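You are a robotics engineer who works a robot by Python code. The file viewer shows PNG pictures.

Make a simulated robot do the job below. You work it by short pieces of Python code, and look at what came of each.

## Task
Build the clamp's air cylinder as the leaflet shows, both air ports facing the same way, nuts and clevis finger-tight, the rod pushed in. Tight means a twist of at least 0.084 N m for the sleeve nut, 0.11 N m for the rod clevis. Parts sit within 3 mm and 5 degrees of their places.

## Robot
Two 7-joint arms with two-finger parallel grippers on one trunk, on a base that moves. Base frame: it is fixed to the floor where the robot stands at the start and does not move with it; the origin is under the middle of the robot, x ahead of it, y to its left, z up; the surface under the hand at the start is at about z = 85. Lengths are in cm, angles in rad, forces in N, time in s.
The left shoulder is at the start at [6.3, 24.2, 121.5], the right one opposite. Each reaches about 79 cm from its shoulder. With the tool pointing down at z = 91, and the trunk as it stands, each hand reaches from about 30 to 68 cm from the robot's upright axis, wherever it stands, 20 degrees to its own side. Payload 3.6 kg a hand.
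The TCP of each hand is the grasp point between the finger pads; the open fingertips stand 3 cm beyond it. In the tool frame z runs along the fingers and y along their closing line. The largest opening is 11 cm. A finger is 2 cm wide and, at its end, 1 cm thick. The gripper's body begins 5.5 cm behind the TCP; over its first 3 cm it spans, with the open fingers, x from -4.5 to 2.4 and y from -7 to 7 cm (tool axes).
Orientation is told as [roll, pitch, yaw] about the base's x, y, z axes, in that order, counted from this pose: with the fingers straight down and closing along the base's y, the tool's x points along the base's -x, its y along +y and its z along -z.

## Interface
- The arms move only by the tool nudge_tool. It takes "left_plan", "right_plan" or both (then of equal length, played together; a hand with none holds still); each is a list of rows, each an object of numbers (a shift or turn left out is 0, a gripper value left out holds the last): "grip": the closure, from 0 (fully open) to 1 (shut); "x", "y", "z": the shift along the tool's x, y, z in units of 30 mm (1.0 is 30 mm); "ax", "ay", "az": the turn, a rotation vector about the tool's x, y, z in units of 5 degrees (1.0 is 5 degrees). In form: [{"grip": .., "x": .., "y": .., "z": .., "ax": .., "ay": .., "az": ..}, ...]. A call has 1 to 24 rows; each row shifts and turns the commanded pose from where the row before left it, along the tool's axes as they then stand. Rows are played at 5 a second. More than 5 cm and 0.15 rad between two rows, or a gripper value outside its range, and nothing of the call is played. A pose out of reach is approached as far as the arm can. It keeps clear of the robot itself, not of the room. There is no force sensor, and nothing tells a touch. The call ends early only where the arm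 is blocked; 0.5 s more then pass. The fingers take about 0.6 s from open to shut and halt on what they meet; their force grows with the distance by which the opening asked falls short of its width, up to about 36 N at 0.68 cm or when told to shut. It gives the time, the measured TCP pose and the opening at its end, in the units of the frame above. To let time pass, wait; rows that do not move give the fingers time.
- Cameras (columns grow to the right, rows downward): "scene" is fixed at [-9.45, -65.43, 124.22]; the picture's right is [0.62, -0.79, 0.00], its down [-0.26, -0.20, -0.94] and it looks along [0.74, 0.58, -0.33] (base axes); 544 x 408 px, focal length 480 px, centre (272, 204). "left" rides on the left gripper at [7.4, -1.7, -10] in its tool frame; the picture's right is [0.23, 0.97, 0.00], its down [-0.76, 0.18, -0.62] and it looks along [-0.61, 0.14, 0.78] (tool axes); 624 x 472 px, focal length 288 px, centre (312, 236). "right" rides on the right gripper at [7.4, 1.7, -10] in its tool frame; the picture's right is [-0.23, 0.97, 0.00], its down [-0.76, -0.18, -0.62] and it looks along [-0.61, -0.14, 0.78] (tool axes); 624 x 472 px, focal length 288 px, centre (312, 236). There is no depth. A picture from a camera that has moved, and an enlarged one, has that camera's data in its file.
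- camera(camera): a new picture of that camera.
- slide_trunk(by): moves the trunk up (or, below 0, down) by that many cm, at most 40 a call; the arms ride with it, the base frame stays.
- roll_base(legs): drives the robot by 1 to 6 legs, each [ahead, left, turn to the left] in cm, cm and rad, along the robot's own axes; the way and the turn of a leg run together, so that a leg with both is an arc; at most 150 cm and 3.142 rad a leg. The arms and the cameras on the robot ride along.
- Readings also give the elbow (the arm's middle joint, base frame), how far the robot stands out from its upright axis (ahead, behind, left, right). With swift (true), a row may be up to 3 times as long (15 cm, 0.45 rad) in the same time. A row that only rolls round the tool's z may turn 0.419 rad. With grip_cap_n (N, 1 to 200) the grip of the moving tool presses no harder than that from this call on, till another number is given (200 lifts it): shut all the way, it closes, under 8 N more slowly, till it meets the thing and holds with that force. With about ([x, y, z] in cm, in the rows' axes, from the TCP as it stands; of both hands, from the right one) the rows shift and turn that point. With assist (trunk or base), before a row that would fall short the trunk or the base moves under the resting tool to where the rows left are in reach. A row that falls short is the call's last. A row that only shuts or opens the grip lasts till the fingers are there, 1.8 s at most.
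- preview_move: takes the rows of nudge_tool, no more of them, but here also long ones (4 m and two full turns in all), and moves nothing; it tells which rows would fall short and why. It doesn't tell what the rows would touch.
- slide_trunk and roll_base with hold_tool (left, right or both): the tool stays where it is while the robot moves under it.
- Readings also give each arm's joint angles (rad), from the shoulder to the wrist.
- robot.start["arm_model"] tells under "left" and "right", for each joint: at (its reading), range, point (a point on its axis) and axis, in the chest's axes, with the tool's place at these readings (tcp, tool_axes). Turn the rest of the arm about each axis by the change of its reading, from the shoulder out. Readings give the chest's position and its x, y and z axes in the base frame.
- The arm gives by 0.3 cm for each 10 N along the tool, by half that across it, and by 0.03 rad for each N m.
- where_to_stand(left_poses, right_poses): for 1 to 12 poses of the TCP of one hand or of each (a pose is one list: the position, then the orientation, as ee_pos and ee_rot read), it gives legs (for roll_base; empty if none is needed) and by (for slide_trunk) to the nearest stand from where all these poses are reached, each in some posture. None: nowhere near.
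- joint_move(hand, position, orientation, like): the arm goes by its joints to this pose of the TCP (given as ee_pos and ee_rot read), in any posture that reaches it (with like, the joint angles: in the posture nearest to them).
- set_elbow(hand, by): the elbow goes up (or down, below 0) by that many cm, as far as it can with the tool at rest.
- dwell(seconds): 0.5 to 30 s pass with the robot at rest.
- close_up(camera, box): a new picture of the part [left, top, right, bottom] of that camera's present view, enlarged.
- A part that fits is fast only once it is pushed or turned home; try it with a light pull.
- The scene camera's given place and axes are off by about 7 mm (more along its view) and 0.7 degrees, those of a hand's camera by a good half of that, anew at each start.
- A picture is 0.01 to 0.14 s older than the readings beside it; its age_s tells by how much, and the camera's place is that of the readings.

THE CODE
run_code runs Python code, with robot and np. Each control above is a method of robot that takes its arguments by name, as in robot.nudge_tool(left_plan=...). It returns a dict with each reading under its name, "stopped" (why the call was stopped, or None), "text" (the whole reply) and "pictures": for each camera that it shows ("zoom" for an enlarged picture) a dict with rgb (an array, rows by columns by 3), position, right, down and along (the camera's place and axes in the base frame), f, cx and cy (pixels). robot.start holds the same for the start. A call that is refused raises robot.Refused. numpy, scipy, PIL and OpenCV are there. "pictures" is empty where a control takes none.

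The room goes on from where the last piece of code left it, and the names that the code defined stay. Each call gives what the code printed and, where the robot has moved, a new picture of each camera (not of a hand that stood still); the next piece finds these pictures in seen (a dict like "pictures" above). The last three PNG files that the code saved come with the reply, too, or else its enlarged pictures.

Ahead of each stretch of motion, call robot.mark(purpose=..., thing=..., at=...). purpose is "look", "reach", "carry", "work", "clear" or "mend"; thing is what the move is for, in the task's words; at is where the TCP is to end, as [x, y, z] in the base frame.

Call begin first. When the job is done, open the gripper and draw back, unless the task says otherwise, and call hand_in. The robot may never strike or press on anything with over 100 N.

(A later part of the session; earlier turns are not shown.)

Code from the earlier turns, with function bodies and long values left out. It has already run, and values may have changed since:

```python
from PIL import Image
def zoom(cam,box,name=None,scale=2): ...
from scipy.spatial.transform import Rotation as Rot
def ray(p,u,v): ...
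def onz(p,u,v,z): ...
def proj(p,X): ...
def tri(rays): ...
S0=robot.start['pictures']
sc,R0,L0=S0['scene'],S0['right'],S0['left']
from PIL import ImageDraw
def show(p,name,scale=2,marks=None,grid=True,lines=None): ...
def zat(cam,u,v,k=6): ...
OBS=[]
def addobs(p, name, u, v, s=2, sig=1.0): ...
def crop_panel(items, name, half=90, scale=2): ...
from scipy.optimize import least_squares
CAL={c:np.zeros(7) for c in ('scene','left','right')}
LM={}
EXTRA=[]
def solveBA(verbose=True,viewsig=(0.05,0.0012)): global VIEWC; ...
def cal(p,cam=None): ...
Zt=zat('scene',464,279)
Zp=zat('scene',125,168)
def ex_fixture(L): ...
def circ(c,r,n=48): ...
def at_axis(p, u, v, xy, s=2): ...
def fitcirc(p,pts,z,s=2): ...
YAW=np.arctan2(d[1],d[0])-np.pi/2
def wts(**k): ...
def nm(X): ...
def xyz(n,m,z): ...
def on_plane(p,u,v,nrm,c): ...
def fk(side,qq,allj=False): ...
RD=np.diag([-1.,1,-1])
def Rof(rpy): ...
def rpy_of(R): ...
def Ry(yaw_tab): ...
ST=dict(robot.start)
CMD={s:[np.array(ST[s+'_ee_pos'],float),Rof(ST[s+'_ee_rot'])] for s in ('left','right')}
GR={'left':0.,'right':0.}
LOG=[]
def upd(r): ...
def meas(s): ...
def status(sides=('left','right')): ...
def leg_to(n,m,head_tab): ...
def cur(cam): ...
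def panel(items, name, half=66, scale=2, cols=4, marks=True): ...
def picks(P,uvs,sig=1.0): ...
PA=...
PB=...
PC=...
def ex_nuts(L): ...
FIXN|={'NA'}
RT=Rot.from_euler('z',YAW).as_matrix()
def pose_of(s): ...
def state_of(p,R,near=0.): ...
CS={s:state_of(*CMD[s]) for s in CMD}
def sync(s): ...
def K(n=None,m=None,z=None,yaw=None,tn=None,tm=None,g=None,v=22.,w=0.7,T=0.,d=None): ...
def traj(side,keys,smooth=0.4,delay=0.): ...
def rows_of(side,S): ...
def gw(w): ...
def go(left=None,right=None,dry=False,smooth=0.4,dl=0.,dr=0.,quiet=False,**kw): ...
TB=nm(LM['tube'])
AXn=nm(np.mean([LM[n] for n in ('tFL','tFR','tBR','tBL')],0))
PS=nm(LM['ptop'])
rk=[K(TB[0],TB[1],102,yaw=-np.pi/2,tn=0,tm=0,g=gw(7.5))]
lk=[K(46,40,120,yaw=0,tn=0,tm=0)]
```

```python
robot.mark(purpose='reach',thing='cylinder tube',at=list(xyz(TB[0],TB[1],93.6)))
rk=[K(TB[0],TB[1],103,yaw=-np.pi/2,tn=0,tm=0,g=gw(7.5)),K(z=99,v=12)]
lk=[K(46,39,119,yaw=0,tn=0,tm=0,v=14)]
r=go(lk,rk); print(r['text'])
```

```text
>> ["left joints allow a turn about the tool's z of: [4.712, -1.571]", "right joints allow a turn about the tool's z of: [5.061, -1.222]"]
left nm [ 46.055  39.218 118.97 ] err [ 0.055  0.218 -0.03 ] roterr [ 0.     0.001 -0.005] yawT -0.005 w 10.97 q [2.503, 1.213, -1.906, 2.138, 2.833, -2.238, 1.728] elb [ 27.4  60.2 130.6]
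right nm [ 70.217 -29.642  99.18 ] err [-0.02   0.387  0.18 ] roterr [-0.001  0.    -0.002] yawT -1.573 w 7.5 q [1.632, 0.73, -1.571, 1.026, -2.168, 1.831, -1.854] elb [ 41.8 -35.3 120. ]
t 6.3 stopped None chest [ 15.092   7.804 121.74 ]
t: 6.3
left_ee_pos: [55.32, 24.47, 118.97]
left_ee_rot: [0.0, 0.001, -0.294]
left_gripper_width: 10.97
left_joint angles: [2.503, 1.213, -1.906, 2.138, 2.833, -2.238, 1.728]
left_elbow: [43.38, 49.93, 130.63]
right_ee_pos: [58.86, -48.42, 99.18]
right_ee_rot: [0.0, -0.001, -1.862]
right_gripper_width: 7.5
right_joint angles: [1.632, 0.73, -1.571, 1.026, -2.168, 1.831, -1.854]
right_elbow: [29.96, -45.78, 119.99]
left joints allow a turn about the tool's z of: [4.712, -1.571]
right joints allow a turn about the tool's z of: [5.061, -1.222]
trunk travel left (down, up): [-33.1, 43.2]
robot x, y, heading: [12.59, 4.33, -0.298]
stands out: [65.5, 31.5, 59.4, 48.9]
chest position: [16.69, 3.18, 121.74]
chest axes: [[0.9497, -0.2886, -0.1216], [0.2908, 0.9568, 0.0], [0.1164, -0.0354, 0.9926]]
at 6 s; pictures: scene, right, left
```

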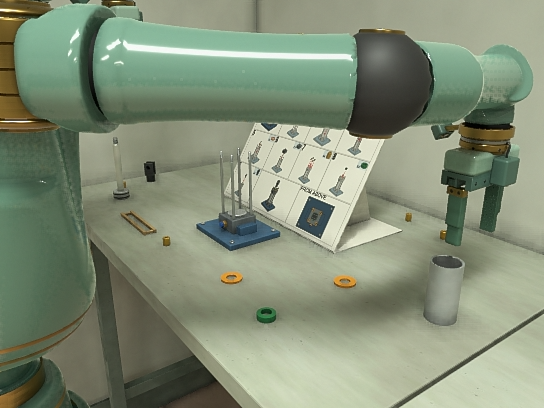

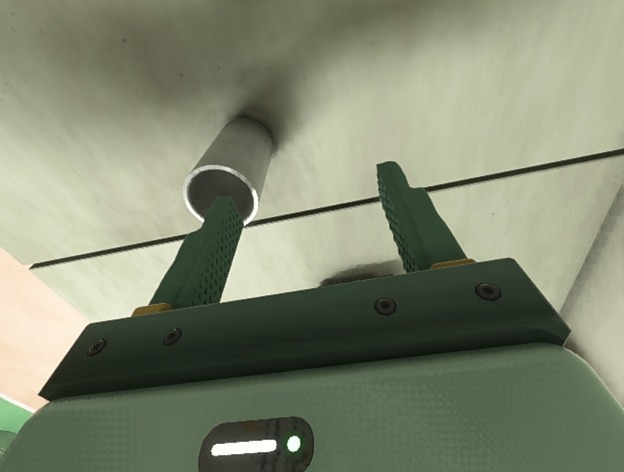

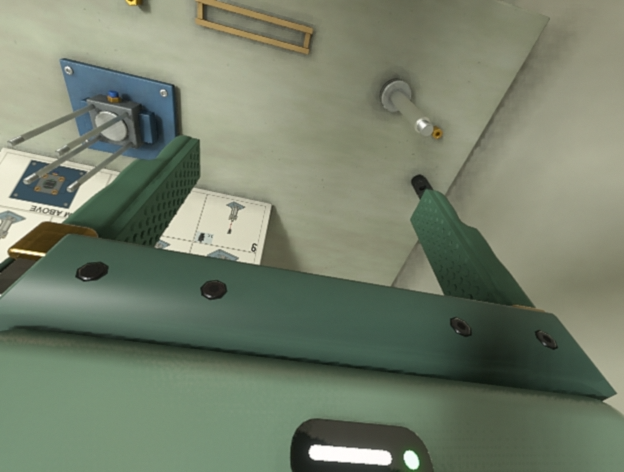

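```python
ZT=84.72
Zt2=zat('scene',443,290,5); show(Zt2,'z1.png')
Zrt=zat('right',230,175,4); show(Zrt,'z2.png')
a=S0['scene']['rgb'].astype(int); b=cur('scene')['rgb'].astype(int)
Image.fromarray(np.clip(np.abs(a-b)*3,0,255).astype(np.uint8)).resize((1088,816)).save('z3.png')
```

```text
at 6 s; pictures: z1.png, z2.png, z3.png
```

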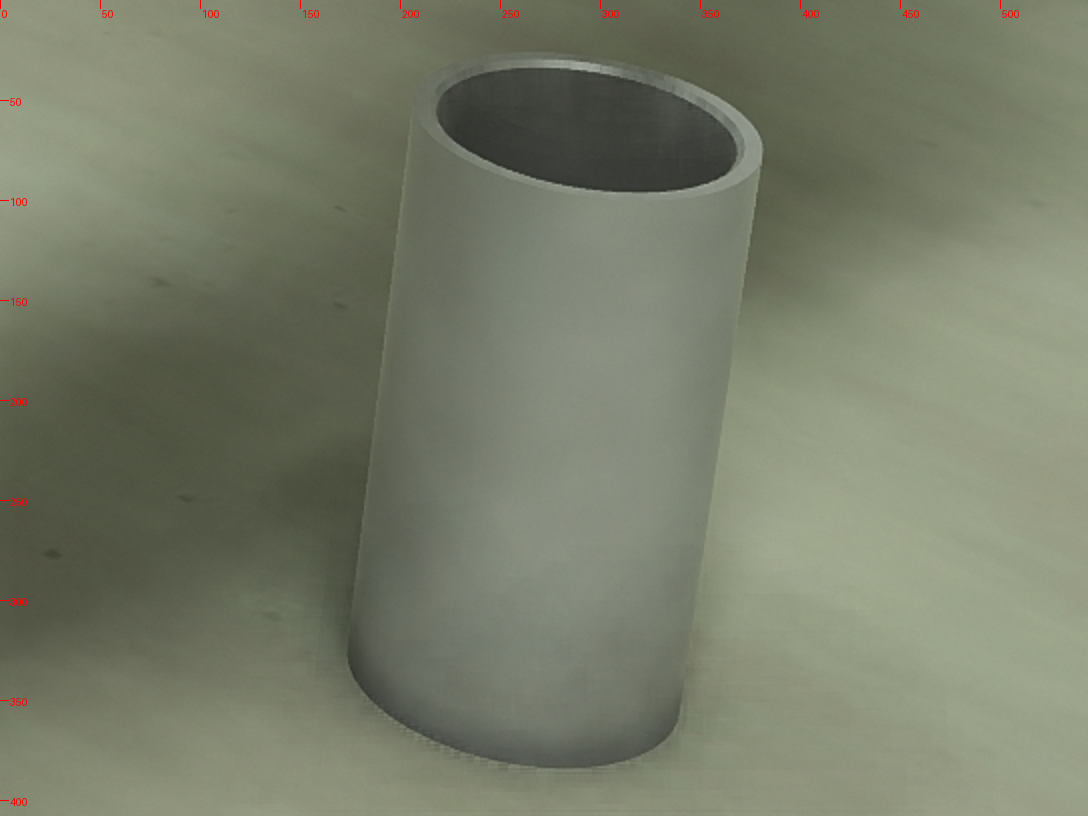

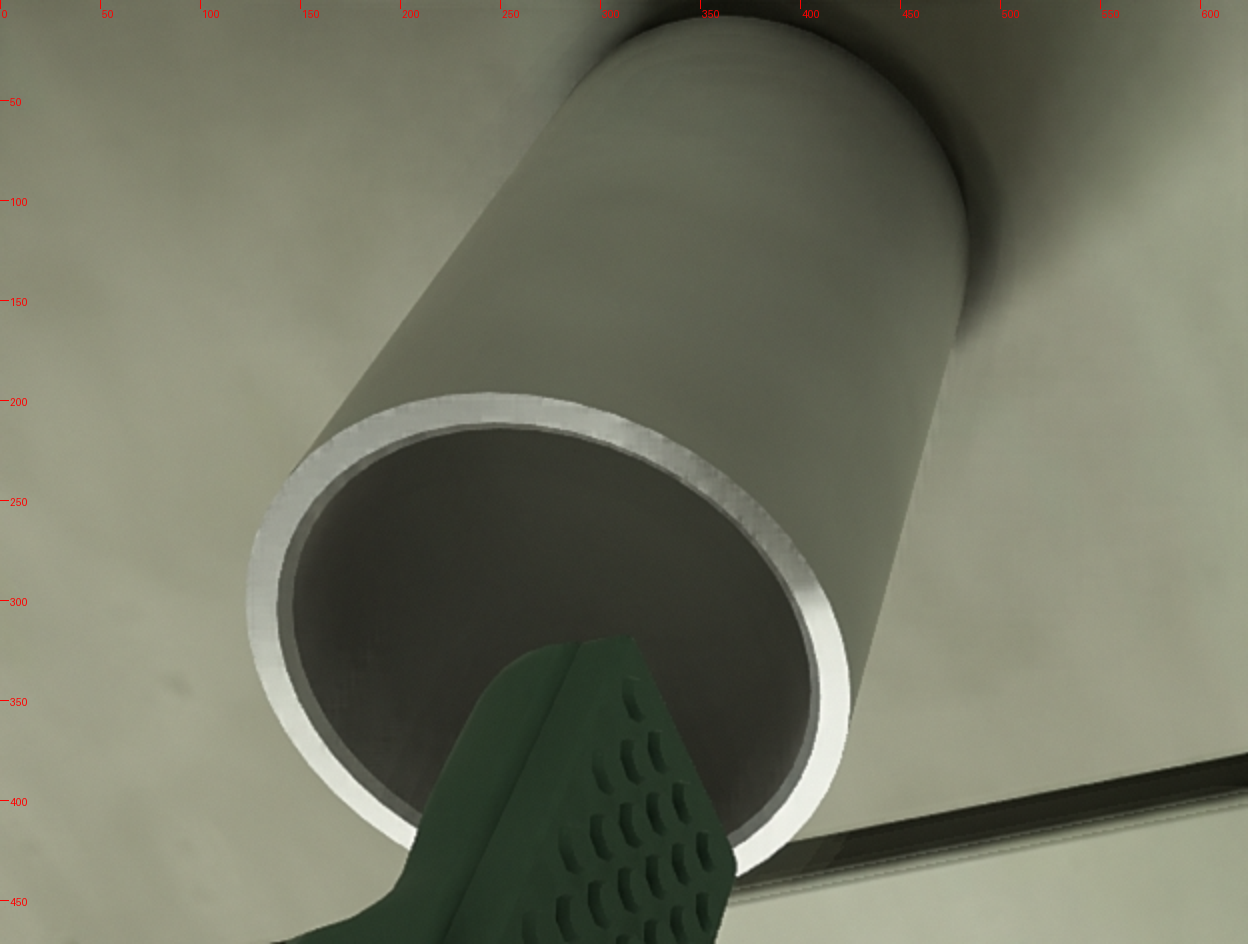

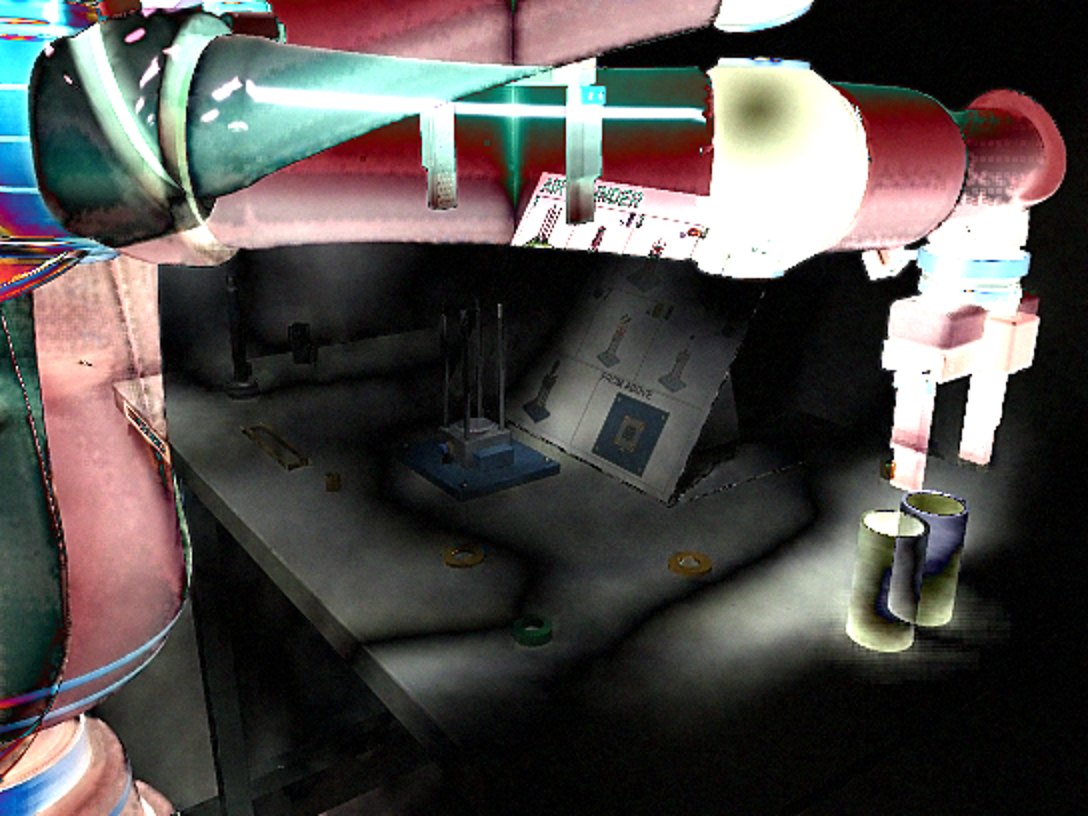

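```python
rimR=[(247,595),(290,478),(400,405),(490,393),(620,415),(740,495),(820,595),(851,700),(830,790),(745,872),(410,848),(300,745)]
rimS=[(412,103),(450,68),(540,52),(650,66),(735,108),(763,153),(740,185),(650,200),(540,186),(450,150)]
for p,pts in ((Zrt,rimR),(Zt2,rimS)):
    c,r_,e=fitcirc(cal(p),pts,LM['tube'][2]); print(nm(np.r_[c,0]),r_,e)
c,r_,e=fitcirc(cal(Zt2),[(348,658),(380,712),(460,752),(560,768),(640,757),(679,720)],ZT); print(nm(np.r_[c,0]),r_,e)
def tool_pts(s,loc):
    P_,R_=meas(s); return P_+np.array(loc)@R_.T
def tips(s):
    w=ST[s+'_gripper_width']/2
    return [(f'{s[0]}{a}{b}',tool_pts(s,[sx*1.0,sy*w,3])) for a,sx in (('+x',1),('-x',-1)) for b,sy in (('+y',1),('-y',-1))]
PF=panel([('right',l,X) for l,X in tips('right')]+[('scene',l,X) for l,X in tips('right')]+[('left',l,X) for l,X in tips('left')],'z1.png',half=80)
show(zat('scene',470,215,4),'z2.png')
```

```text
[ 64.419 -30.272   0.   ] 2.3309281023895885 0.047599075389254786
[ 65.086 -30.201   0.   ] 2.3360039614237786 0.06952438640917835
[ 64.881 -30.292   0.   ] 2.328442600509263 0.03637191566127962
at 6 s; pictures: z1.png, z2.png
```

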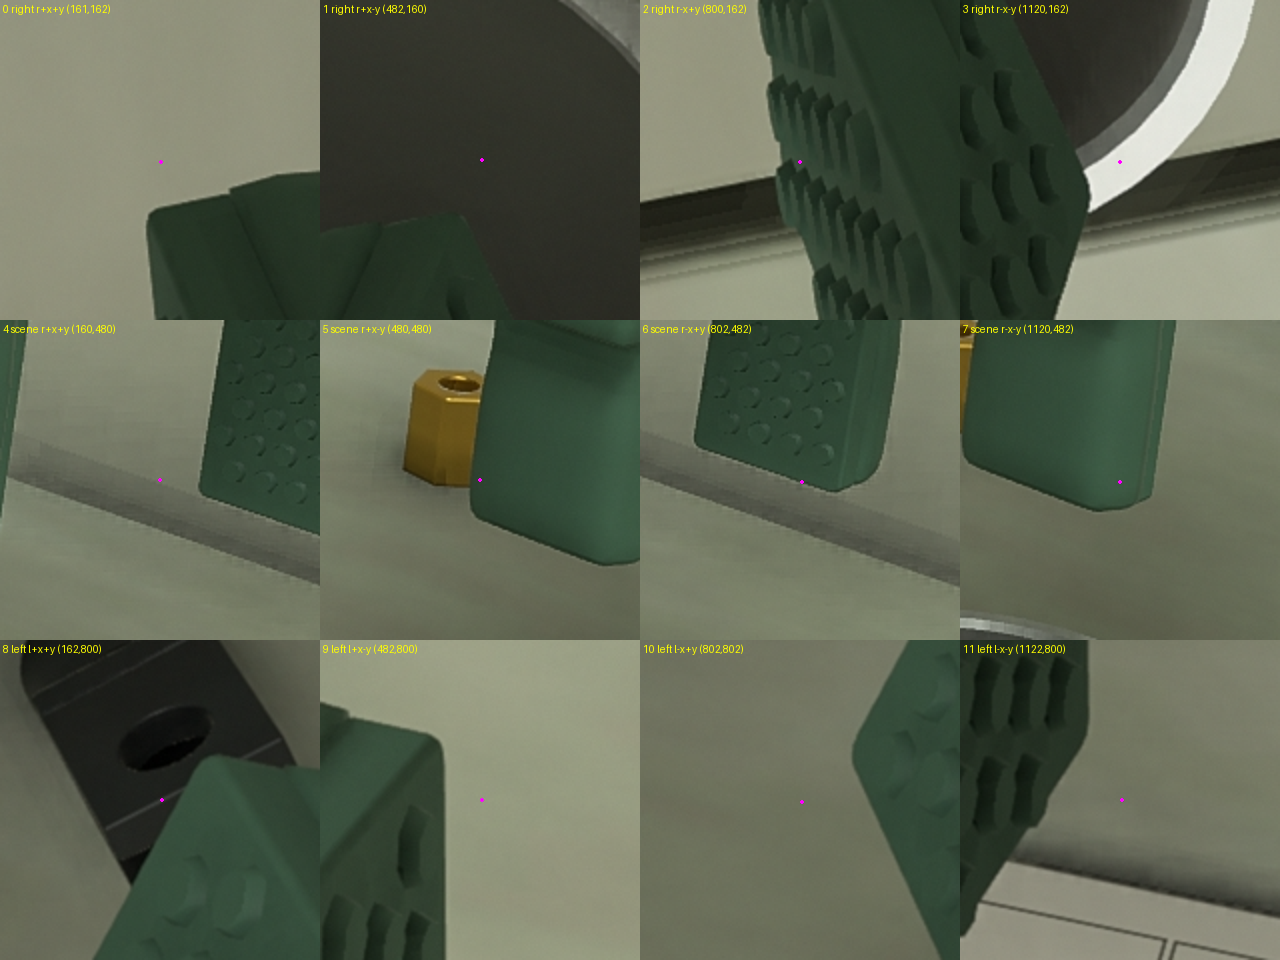

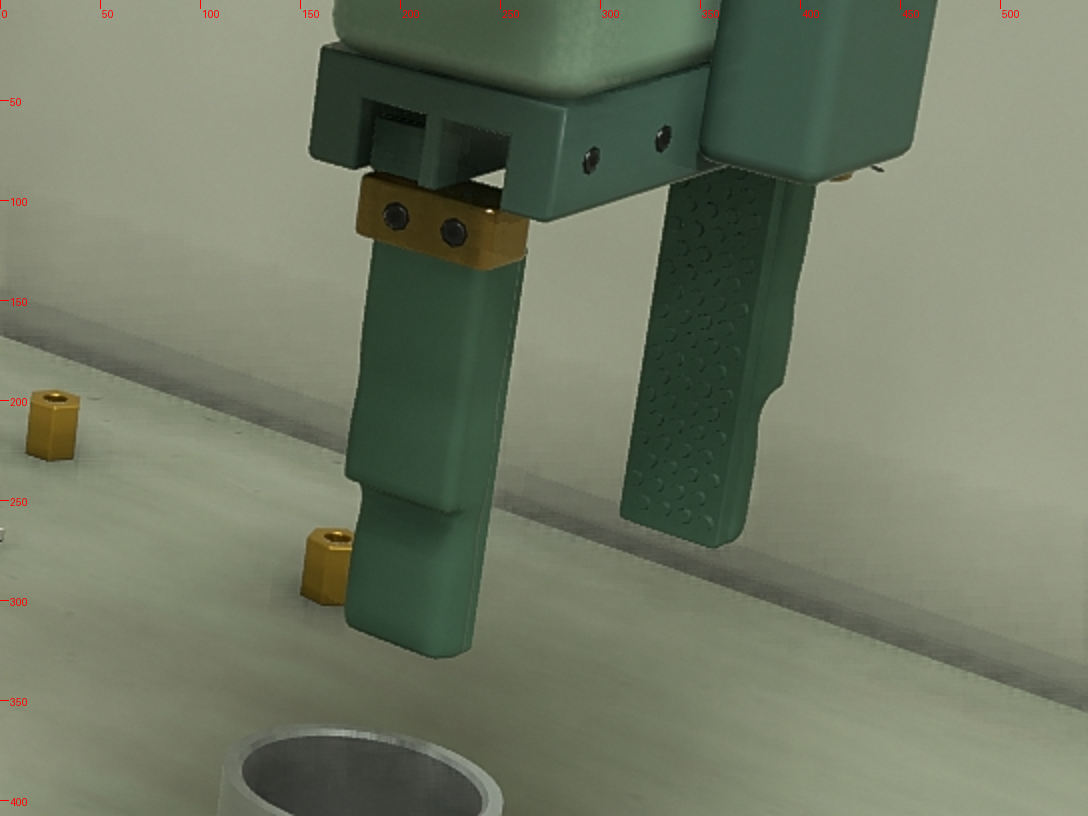

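```python
def mkM(sg):
    al=np.array([-0.607,0.142*sg,0.782]); al/=np.linalg.norm(al); rt=np.array([al[1],-al[0],0]); rt/=np.linalg.norm(rt); dn=np.cross(al,rt)
    return np.array([7.36,-1.72*sg,-10.0]),np.array([rt,dn,al]).T
MT={'left':mkM(1),'right':mkM(-1)}; print(MT)
VIEWS={}; MOUNTLOG=[]
def orth(R): u,_,vt=np.linalg.svd(R); return u@vt
def regview(cam,pos,Rc,rd):
    key=(cam,)+tuple(np.round(pos,2))
    if key not in VIEWS:
        Rh=orth(Rc)@MT[cam][1].T; Ph=pos-Rh@MT[cam][0]
        Pe=np.array(rd[cam+'_ee_pos']); Re=Rof(rd[cam+'_ee_rot'])
        if np.linalg.norm(Pe-Ph)>0.6: print('view mismatch',Pe,Ph); Pe,Re=Ph,Rh
        MOUNTLOG.append((cam,Re.T@(Ph-Pe),Rot.from_matrix(Re.T@Rh).as_rotvec()))
        VIEWS[key]=dict(P=(Pe+Ph)/2,R=orth(Re+Rh),w=rd[cam+'_gripper_width'],c=np.zeros(6))
    return key
def Rc_of(p): return np.array([p['right'],p['down'],p['along']],float).T
OB2=[]
for o in OBS:
    vk=None
    if o['cam']!='scene':
        rd=min([robot.start]+LOG,key=lambda l:np.linalg.norm(np.array(l[o['cam']+'_ee_pos'])+Rof(l[o['cam']+'_ee_rot'])@MT[o['cam']][0]-o['pos']))
        vk=regview(o['cam'],o['pos'],o['R'],rd)
    OB2.append(dict(cam=o['cam'],vk=vk,x=o['x'],y=o['y'],sig=o['sig'],name=o['name'],tool=None))
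SCP,SCR=np.array(sc['position'],float),orth(Rc_of(sc))
def vkey(p): return None if p['cam']=='scene' else regview(p['cam'],np.array(p['position'],float),Rc_of(p),ST)
_zat=zat
def zat(cam,u,v,k=6):
    p=_zat(cam,u,v,k); vkey(p); return p
def cur(cam):
    p=robot.camera(camera=cam)['pictures'][cam]; p['cam']=cam; vkey(p); return p
def hkey(s): return vkey(cur(s))
def hpose(k,c=None):
    V=VIEWS[k]; c=V['c'] if c is None else c
    return V['P']+c[:3],Rot.from_rotvec(c[3:]).as_matrix()@V['R']
def campose(cam,H,C):
    if cam=='scene': P,R=SCP,SCR
    else: P=H[0]+H[1]@MT[cam][0]; R=H[1]@MT[cam][1]
    return P+R@C[:3],R@Rot.from_rotvec(C[3:6]).as_matrix()
def cal(p,cam=None):
    cam=cam or p['cam']; p['cam']=cam; k=vkey(p)
    P,R=campose(cam,None if k is None else hpose(k),CAL[cam]); q=dict(p); q['position']=P; q['right'],q['down'],q['along']=R.T; q['f']=p['f']*(1+CAL[cam][6]); return q
def addobs(p,name,u,v,s=2,sig=1.0,tool=None):
    OB2.append(dict(cam=p['cam'],vk=vkey(p),x=(u/s-p['cx'])/p['f'],y=(v/s-p['cy'])/p['f'],sig=sig/p['f'],name=name,tool=tool))
def addtip(p,hand,sx,sy,u,v,s=2,sig=2.5): addobs(p,'tip',u,v,s,sig,tool=(hkey(hand),sx,sy))
def addcirc(p,name,pts,z,s=2,sig=1.5):
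    q=cal(p); c,r_,e=fitcirc(q,pts,z,s); u,v=proj(q,np.r_[c,z]); addobs(p,name,u,v,1,sig); LM.setdefault(name,np.r_[c,z]); return nm(np.r_[c,z]),r_,e
TP=np.array([1.0,3.0,0.0])
from scipy.sparse import lil_matrix
def solveBA(verbose=True,viewsig=(0.06,0.001)):
    global TP
    names=sorted({o['name'] for o in OB2 if o['tool'] is None})
    cnt={n:len({(o['cam'],o['vk']) for o in OB2 if o['name']==n}) for n in names}
    names=[n for n in names if cnt[n]>=2 or n in FIXN]
    obs=[o for o in OB2 if o['name'] in names or o['tool'] is not None]
    views=sorted({o['vk'] for o in obs if o['vk']}|{o['tool'][0] for o in obs if o['tool']}); cams=['scene','left','right']; nv_=len(views)
    for n in names:
        if n not in LM:
            rs=[]
            for o in obs:
                if o['name']==n:
                    P,R=campose(o['cam'],hpose(o['vk']) if o['vk'] else None,CAL[o['cam']]); d=R@[o['x'],o['y'],1]; rs.append((P,d/np.linalg.norm(d)))
            LM[n]=tri(rs)[0]
    x0=np.concatenate([np.concatenate([CAL[c] for c in cams]),TP,np.ravel([VIEWS[k]['c'] for k in views]),np.ravel([LM[n] for n in names])]); o1=24; o2=24+6*nv_
    ci=np.array([cams.index(o['cam']) for o in obs]); vi=np.array([views.index(o['vk']) if o['vk'] else nv_ for o in obs])
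    it=np.array([o['tool'] is not None for o in obs]); ni=np.array([0 if o['tool'] else names.index(o['name']) for o in obs])
    ti=np.array([views.index(o['tool'][0]) if o['tool'] else 0 for o in obs]); sxy=np.array([o['tool'][1:] if o['tool'] else (0,0) for o in obs],float); tw=np.array([VIEWS[o['tool'][0]]['w']/2 if o['tool'] else 0 for o in obs])
    VP=np.array([VIEWS[k]['P'] for k in views]+[SCP]); VR=np.array([VIEWS[k]['R'] for k in views]+[SCR])
    MP=np.array([np.zeros(3),MT['left'][0],MT['right'][0]]); MR=np.array([np.eye(3),MT['left'][1],MT['right'][1]])
    xy=np.array([[o['x'],o['y']] for o in obs]); sg=np.array([o['sig'] for o in obs])
    pri=np.array([[.4,.4,.8,.007,.007,.007,.004],[.25,.25,.35,.0045,.0045,.0045,.003],[.25,.25,.35,.0045,.0045,.0045,.003]])
    def res(x,full=False):
        C=x[:21].reshape(3,7); T=x[21:24]; V=np.vstack([x[o1:o2].reshape(-1,6),np.zeros((1,6))]); X=x[o2:].reshape(-1,3)
        HP=VP+V[:,:3]; HR=Rot.from_rotvec(V[:,3:]).as_matrix()@VR
        loc=np.c_[sxy[:,0]*T[0],sxy[:,1]*(tw+T[2]),np.full(len(tw),T[1])]
        W=np.where(it[:,None],HP[ti]+np.einsum('nij,nj->ni',HR[ti],loc),X[ni])
        d=np.einsum('nji,nj->ni',HR[vi],W-HP[vi])-MP[ci]
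        d=np.einsum('nji,nj->ni',MR[ci],d)-C[ci,:3]
        d=np.einsum('nji,nj->ni',Rot.from_rotvec(C[:,3:6]).as_matrix()[ci],d)
        e=(d[:,:2]/d[:,2:]*(1+C[ci,6:7])-xy)
        if full: return e*d[:,2:], e/sg[:,None]
        L=dict(zip(names,X)); ex=[]
        for f in EXTRA: ex+=list(f(L))
        return np.concatenate([(e/sg[:,None]).ravel(),(C/pri).ravel(),(T-[1,3,0])/[.08,.08,.05],(V[:-1]/np.array([viewsig[0]]*3+[viewsig[1]]*3)).ravel(),ex])
    s=least_squares(res,x0,x_scale='jac',loss='soft_l1',f_scale=2.0,max_nfev=40); x=s.x
    for i,c in enumerate(cams): CAL[c]=x[7*i:7*i+7]
    TP=x[21:24]; X=x[o2:].reshape(-1,3); sd=np.sqrt(np.diag(np.linalg.pinv(s.jac.T@s.jac)))
    for i,k in enumerate(views): VIEWS[k]['c']=x[o1+6*i:o1+6*i+6]
    for n,v in zip(names,X): LM[n]=v
    e,en=res(x,True)
    if verbose:
        for i,c in enumerate(cams): print(c,np.round(CAL[c][:3],3),np.round(CAL[c][3:]*1000,1),'sd',np.round(sd[7*i:7*i+3],2),np.round(sd[7*i+3:7*i+7]*1000,1))
        print('TP',TP,'rms cm',np.sqrt((e**2).mean()),'norm',np.sqrt((en**2).mean()))
        for o,a,b in zip(obs,e,en):
            if np.abs(b).max()>2.5: print(' out',o['cam'],o['name'],a,b)
        if verbose is True:
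            for i,n in enumerate(names): print(n,nm(X[i]),sd[o2+3*i:][:3].round(2))
            print([(k[0][0],(VIEWS[k]['c']*[1,1,1,1e3,1e3,1e3]).round(2).tolist()) for k in views[-8:]])
addcirc(Zrt,'tube2',rimR,LM['tube'][2]); addcirc(Zt2,'tube2',rimS,LM['tube'][2])
addtip(PF[0],'right',1,1,147,212); addtip(PF[1],'right',1,-1,462,212); addtip(PF[3],'right',-1,-1,1093,192)
addtip(PF[4],'right',1,1,197,493); addtip(PF[6],'right',-1,1,835,494); addtip(PF[7],'right',-1,-1,1152,497)
addtip(PF[8],'left',1,1,207,752); addtip(PF[9],'left',1,-1,444,737); addtip(PF[10],'left',-1,1,849,755); addtip(PF[11],'left',-1,-1,1089,738)
def ex_tube(L): return [(L['tube'][2]-L['tube2'][2])/0.01]
EXTRA[:]=[ex_fixture,ex_nuts,ex_tube]
solveBA(); print(MOUNTLOG)
PB=panel([('left',n,LM[n]) for n in ('sFR','sFL','tFR','tFL','tBR','tBL','lfL','lfM','ptop','NC','wF2','wB2')],'z2.png',half=72)
```

```text
{'left': (array([  7.36,  -1.72, -10.  ]), array([[ 0.228, -0.761, -0.607],
       [ 0.974,  0.178,  0.142],
       [ 0.   , -0.623,  0.782]])), 'right': (array([  7.36,   1.72, -10.  ]), array([[-0.228, -0.761, -0.607],
       [ 0.974, -0.178, -0.142],
       [ 0.   , -0.623,  0.782]]))}
scene [-0.701 -0.007  0.638] [-5.3  9.9  5.2 -0.7] sd [0.13 0.13 0.28] [1.2 1.4 0.9 3.1]
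left [-0.115  0.416  0.543] [-0.5 -2.1 -0.9 -0.3] sd [0.02 0.05 0.09] [1.4 1.4 1.1 2. ]
right [ 0.324 -0.075 -0.285] [ 2.4  1.   1.4 -0.4] sd [0.03 0.05 0.11] [1.4 1.5 1.3 1.9]
TP [0.963 3.007 0.048] rms cm 0.016386732374695737 norm 0.410150010773367
G [ 44.106 -15.278  85.906] [0.07 0.04 0.11]
N1 [43.208 17.211 86.543] [0.06 0.05 0.11]
NA [91.84  -2.352 86.543] [0.21 0.1  0.11]
NB [ 89.573 -12.988  86.544] [0.12 0.07 0.11]
NC [49.519 58.702 86.543] [0.1  0.14 0.11]
W1 [46.153 -2.238 85.351] [0.06 0.04 0.11]
W2 [ 60.644 -14.493  85.352] [0.07 0.04 0.11]
clH [56.998 59.13  89.198] [0.12 0.15 0.14]
lfL [67.888 35.709 86.135] [0.09 0.08 0.11]
lfM [67.676 25.701 86.135] [0.09 0.07 0.11]
lfR [66.968 -4.436 86.135] [0.07 0.04 0.11]
ptop [ 46.145  50.672 100.391] [0.09 0.12 0.12]
sBL [62.522 19.934 86.445] [0.07 0.06 0.11]
sBR [62.466  8.143 86.444] [0.07 0.04 0.11]
sFL [52.743 19.98  86.444] [0.07 0.05 0.11]
sFR [52.687  8.189 86.442] [0.06 0.04 0.11]
spig [57.607 14.062 89.547] [0.06 0.04 0.11]
tBL [ 59.663  16.097 102.277] [0.06 0.05 0.1 ]
tBR [ 59.64   12.008 102.28 ] [0.06 0.04 0.1 ]
tFL [ 55.572  16.12  102.28 ] [0.06 0.04 0.1 ]
tFR [ 55.553  12.028 102.278] [0.06 0.04 0.1 ]
tube [ 69.974 -29.791  93.882] [0.08 0.06 0.1 ]
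tube2 [ 64.725 -30.035  93.884] [0.07 0.06 0.1 ]
wB [44.063 24.157 85.682] [0.07 0.07 0.12]
wB2 [44.121 38.102 85.681] [0.09 0.09 0.12]
wF [41.33  24.172 85.681] [0.07 0.07 0.12]
wF2 [41.404 38.083 85.68 ] [0.08 0.09 0.12]
[('l', [-0.01, -0.05, 0.04, 0.42, 1.14, 0.04]), ('l', [-0.06, 0.02, 0.0, -0.71, -0.81, -0.26]), ('l', [-0.0, 0.0, 0.0, -0.0, -0.0, 0.0]), ('r', [0.03, 0.02, 0.02, 0.47, 0.06, -0.42]), ('r', [0.01, 0.01, -0.02, -0.35, 0.1, 0.29]), ('r', [0.03, -0.01, -0.04, -0.0, -0.05, 0.02])]
[('right', array([ 0.098, -0.08 , -0.04 ]), array([-0.   ,  0.003,  0.   ])), ('left', array([-0.081, -0.003,  0.047]), array([ 0.   ,  0.001, -0.001])), ('right', array([ 0.011, -0.029, -0.219]), array([-0.002, -0.001,  0.   ])), ('left', array([-0.16 ,  0.093, -0.087]), array([-0.002, -0.   ,  0.001])), ('right', array([-0.129,  0.044, -0.116]), array([ 0.   , -0.001,  0.002])), ('left', array([-0.008,  0.078, -0.027]), array([ 0.001, -0.002,  0.   ]))]
at 6 s; pictures: z2.png
```

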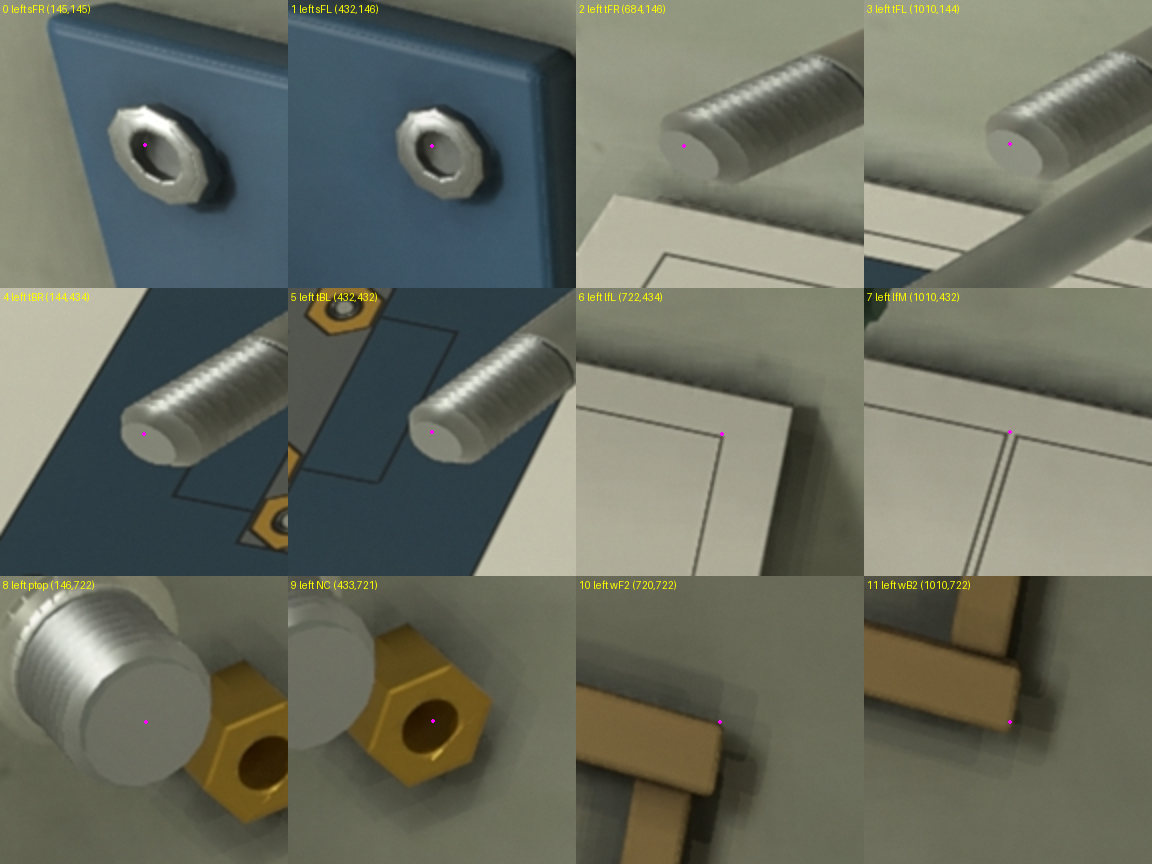

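```python
picks(PB,[(158,155),(439,154),(689,153),(1015,151),(148,441),(435,439),(723,437),(1012,435),(145,728),(429,727),None,None])
picks(PB[10:],[(722,727),(1012,731)],sig=2.5)
solveBA(verbose=1); ZT=LM['W1'][2]-0.39; print('ZT',ZT)
def hand(s): return hpose(hkey(s))
def resync(s,a=1.0,ar=0.7):
    P,R=hand(s); e=Rot.from_matrix(R@CMD[s][1].T).as_rotvec()
    print('resync',s,nm(P-CMD[s][0]),(e*1000).round(1))
    CMD[s]=[CMD[s][0]+a*(P-CMD[s][0]),Rot.from_rotvec(ar*e).as_matrix()@CMD[s][1]]; CS[s]=state_of(*CMD[s],near=CS[s][5])
resync('right'); resync('left')
TB=nm(LM['tube2']); print(TB)
robot.mark(purpose='reach',thing='cylinder tube',at=list(xyz(TB[0],TB[1],93.8)))
r=go(None,[K(TB[0],TB[1],98.6,yaw=-np.pi/2,tn=0,tm=0,v=12),K(T=0.2),K(z=93.8,v=9)])
show(zat('scene',445,255,4),'z1.png')
```

```text
scene [-0.734 -0.053  0.575] [-5.8 10.2  5.4 -0.5] sd [0.12 0.13 0.28] [1.1 1.3 0.8 3. ]
left [-0.106  0.43   0.549] [ 0.6 -2.6 -0.8 -0.6] sd [0.02 0.05 0.09] [1.2 1.2 1.  1.8]
right [ 0.337 -0.068 -0.291] [ 2.8  0.3  1.3 -0.8] sd [0.03 0.05 0.11] [1.4 1.4 1.2 1.9]
TP [0.963 3.01  0.051] rms cm 0.01608163112861171 norm 0.4326657557569709
ZT 84.96651215945802
resync right [0.032 0.314 0.206] [-1.5  0.5 -3.5]
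resync left [ 0.031  0.251 -0.021] [-0.7  0.6 -5.4]
[ 64.724 -30.042  93.889]
>> ["right joints allow a turn about the tool's z of: [4.887, -1.396]"]
right nm [ 64.583 -30.378  93.86 ] err [-0.142 -0.335  0.06 ] roterr [0.003 0.003 0.006] yawT -1.565 w 7.5 q [1.503, 0.916, -1.552, 1.344, -2.171, 1.703, -1.67] elb [ 37.5 -39.5 117.8]
t 8.4 stopped None chest [ 15.082   7.801 121.74 ]
at 8 s; pictures: scene, right, z1.png
```

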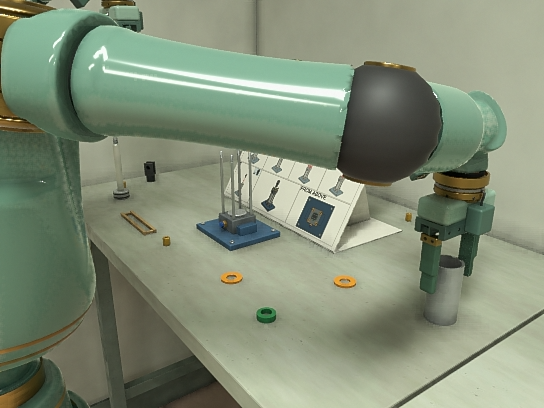

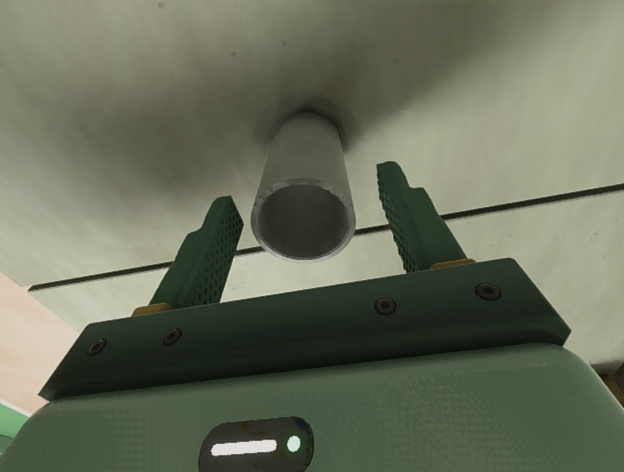

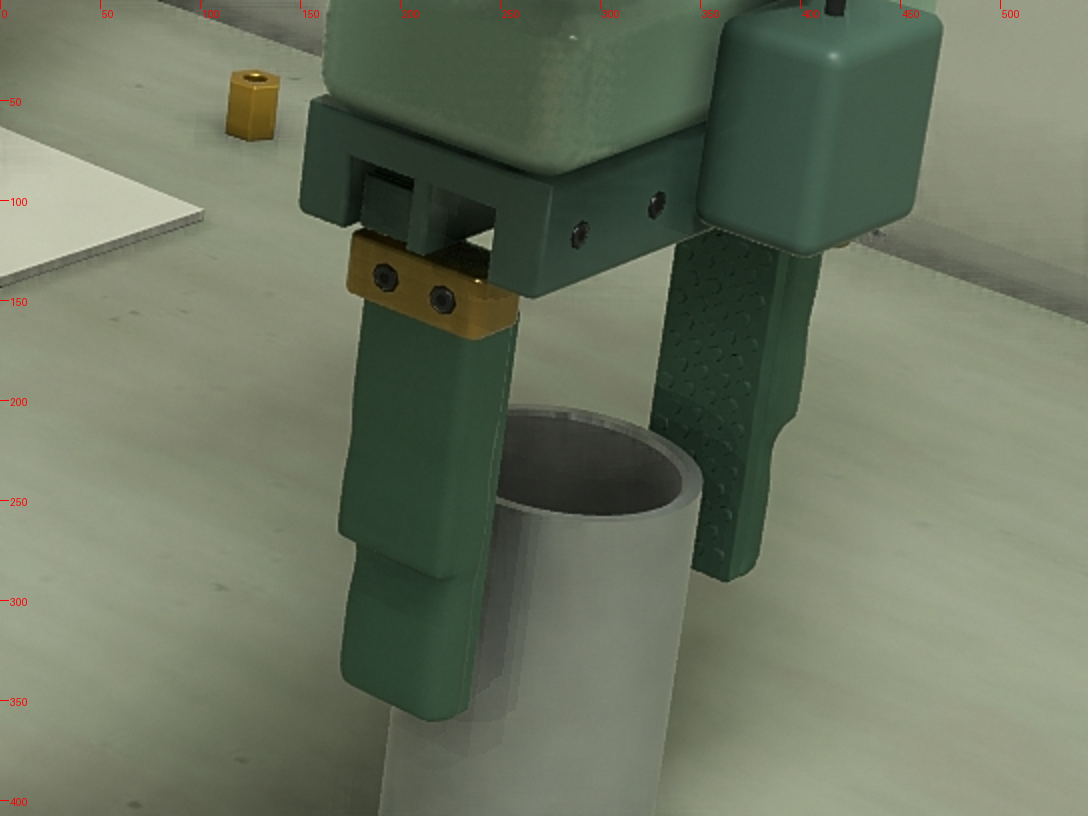

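```python
from scipy.ndimage import map_coordinates, gaussian_filter
def edgefit(q,c,r,ang=(0,360),search=6,fixr=False,axis=None,n=90,sign=0,it=3,chan=None):
    # refine a horizontal circle (centre c, radius r) on image edges; returns centre, radius, rms (cm), inlier share
    im=gaussian_filter(q['rgb'].astype(float),(0.8,0.8,0)); c=np.array(c,float)
    if chan is not None: im=(im@np.array(chan,float))[...,None]
    B=np.eye(3) if axis is None else axis
    a=np.concatenate([np.radians(np.linspace(x,y,max(4,int(n*(y-x)/360)))) for x,y in (ang if isinstance(ang,list) else [ang])])+YAW*(axis is None)
    U=np.stack([np.cos(a),np.sin(a),0*a],1)@B.T
    for k in range(it):
        X=c+r*U; p=proj(q,X); Tn=proj(q,X+0.01*np.cross(B[:,2],U))-p; Nn=np.stack([Tn[:,1],-Tn[:,0]],1); Nn/=np.linalg.norm(Nn,axis=1)[:,None]
        Nn*=np.sign(((proj(q,X+0.01*U)-p)*Nn).sum(1))[:,None]
        sr=search if k==0 else max(2.5,search/2); s=np.arange(-sr-1,sr+1.01,0.25); P=p[:,None]+s[None,:,None]*Nn[:,None]
        pr=np.stack([map_coordinates(im[...,j],[P[...,1]-0.5,P[...,0]-0.5],order=1,mode='nearest') for j in range(im.shape[2])],-1)
        g=pr[:,8:]-pr[:,:-8]; g=np.linalg.norm(g,axis=-1) if sign==0 else sign*g.sum(-1); j=g.argmax(1); gm=g.max(1)
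        E=p+s[4:-4][j][:,None]*Nn; ok=(gm>6)&(j>0)&(j<g.shape[1]-1)&(p[:,0]>2)&(p[:,1]>2)&(p[:,0]<im.shape[1]-2)&(p[:,1]<im.shape[0]-2)
        f=lambda x:((proj(q,c+B[:,:2]@x[:2]+(r+(0 if fixr else x[2]))*U[ok])-E[ok])*Nn[ok]).sum(1)
        sol=least_squares(f,np.zeros(3),loss='cauchy',f_scale=0.7); c=c+B[:,:2]@sol.x[:2]; r=r+(0 if fixr else sol.x[2])
    e=np.abs(sol.fun); return c,r,float(np.median(e)),float((e<1).sum()/len(a))
def zX(cam,X,k=6):
    u,v=proj(cal(cur(cam)),X); return zat(cam,u,v,k)
def intool(s,X):
    P,R=hand(s); return R.T@(np.asarray(X)-P)
p=zX('right',LM['tube2'],3.5); q=cal(p)
c,r_,e,sh=edgefit(q,LM['tube2'],2.31,search=14); print(nm(c),r_,e,sh,'in tool',intool('right',c))
show(p,'z1.png',lines=[proj(q,circ(c,r_))])
print(nm(hand('right')[0]),MOUNTLOG[-1])
def fkw(s,rd=None):
    rd=rd or ST; p,R=fk(s,rd[s+'_joint angles']); C=orth(np.array(rd['chest axes']).T); return np.array(rd['chest position'])+C@p,C@R
for rd in [robot.start]+LOG:
    print([nm(fkw(s,rd)[0]-np.array(rd[s+'_ee_pos'])) for s in ('left','right')],nm(rd['left_ee_pos']),nm(rd['chest position']))
```

```text
[ 64.666 -30.094  93.889] 2.3062122041619397 0.24052135090772603 0.8333333333333334 in tool [0.285 0.025 0.014]
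[ 64.643 -30.38   93.902] ('right', array([-0.005,  0.121, -0.085]), array([ 0.   , -0.   , -0.003]))
[array([-0.09 , -0.016,  0.02 ]), array([-0.096, -0.061,  0.126])] [ 35.612  20.757 123.2  ] [  4.204   1.229 121.78 ]
[array([0.111, 0.164, 0.039]), array([0.016, 0.001, 0.052])] [ 50.632  17.116 123.2  ] [ 15.087   7.75  121.75 ]
[array([-0.044,  0.122,  0.1  ]), array([ 0.079, -0.137,  0.121])] [ 46.055  39.218 118.97 ] [ 15.092   7.804 121.74 ]
[array([-0.044,  0.122,  0.102]), array([0.116, 0.051, 0.07 ])] [ 46.045  39.215 118.97 ] [ 15.082   7.801 121.74 ]
at 8 s; pictures: z1.png
```

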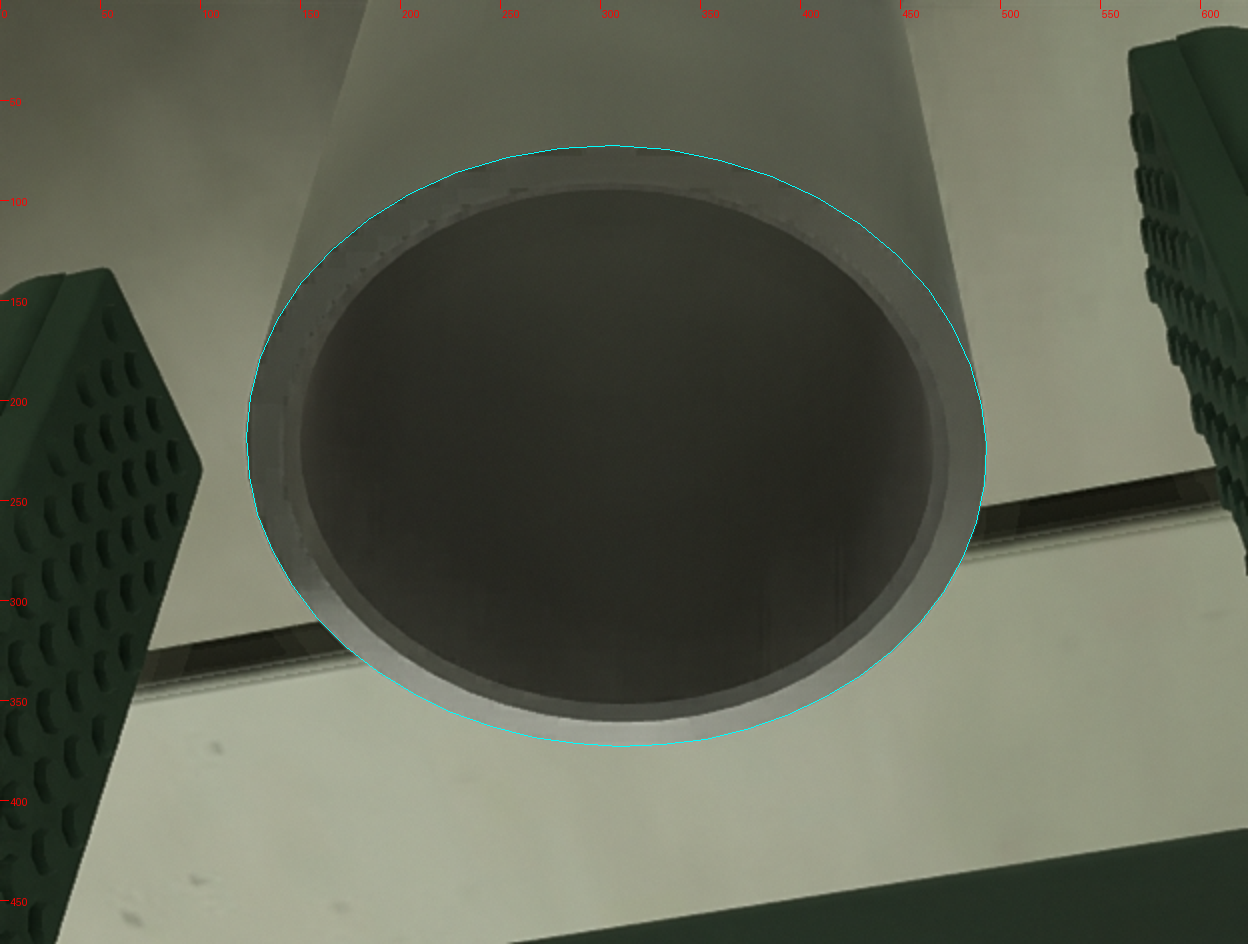

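```python
def grip(s,g,cap=None,**kw):
    if cap is not None: kw['grip_cap_n']=cap
    r=robot.nudge_tool(**{s+'_plan':[dict(grip=float(g))]},**kw); upd(r); GR[s]=float(g); print('grip',s,ST[s+'_gripper_width'],'t',ST['t'],r['stopped']); return r
r=go(None,[K(d=[0.02,0.27,0],g=gw(5.6),T=0.2)],smooth=0.2,quiet=True)
grip('right',1.0,cap=25)
AXn=nm(np.mean([LM[n] for n in ('tFL','tFR','tBR','tBL')],0)); print(AXn)
if 4.2<ST['right_gripper_width']<4.8:
    robot.mark(purpose='carry',thing='cylinder tube',at=list(xyz(AXn[0],AXn[1],98.1)))
    r=go(None,[K(z=99,v=14),K(61,-8,113.5),K(AXn[0],AXn[1]-3,113.5),K(AXn[0],AXn[1],112.3,v=8)])
```

```text
>> ["right joints allow a turn about the tool's z of: [4.887, -1.396]"]
grip right 4.54 t 10.7 None
[ 57.593  14.052 102.294]
>> ["right joints allow a turn about the tool's z of: [4.363, -2.094]"]
right nm [ 57.617  13.726 112.23 ] err [ 0.025 -0.326 -0.07 ] roterr [ 0.    -0.002  0.005] yawT -1.566 w 4.54 q [1.808, -0.026, -1.415, 1.283, -2.262, 2.176, -1.019] elb [ 47.6 -12.9 125.9]
t 14.6 stopped None chest [ 15.101   7.879 122.1  ]
at 15 s; pictures: scene, right
```

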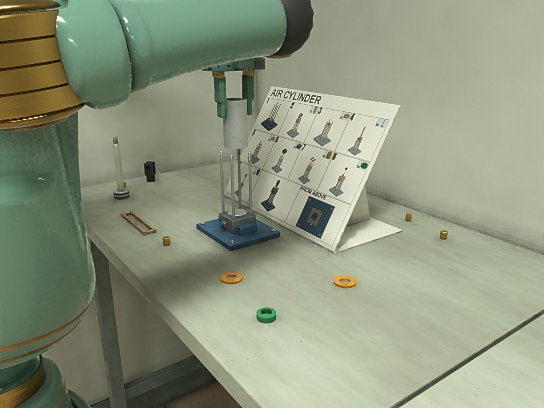

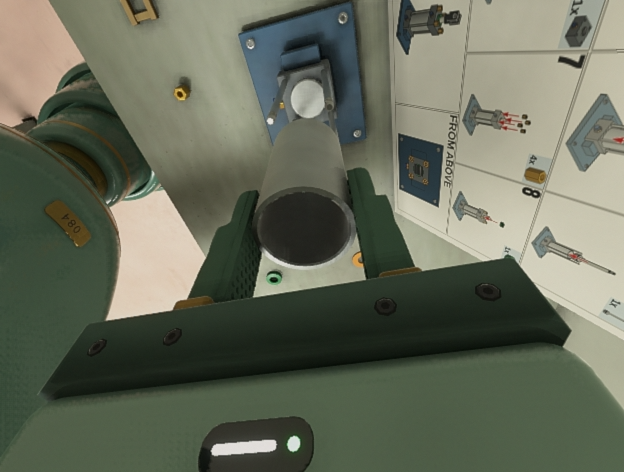

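```python
PA=panel([('right',n,LM[n]) for n in ('sFL','sBL','sBR','tFL','N1','lfR','G','wB')],'z1.png',half=72)
P_,R_=hand('right'); bot=P_+R_@[0,0,8.93]
ps=zX('scene',bot+[0,0,2],5); show(ps,'z2.png',lines=[proj(cal(ps),circ(bot,2.31)),proj(cal(ps),circ(P_,2.31))])
pl=zX('left',bot,3); show(pl,'z3.png',lines=[proj(cal(pl),circ(bot,2.31))])
print(nm(bot))
```

```text
[ 57.549  13.795 103.373]
at 15 s; pictures: z1.png, z2.png, z3.png
```

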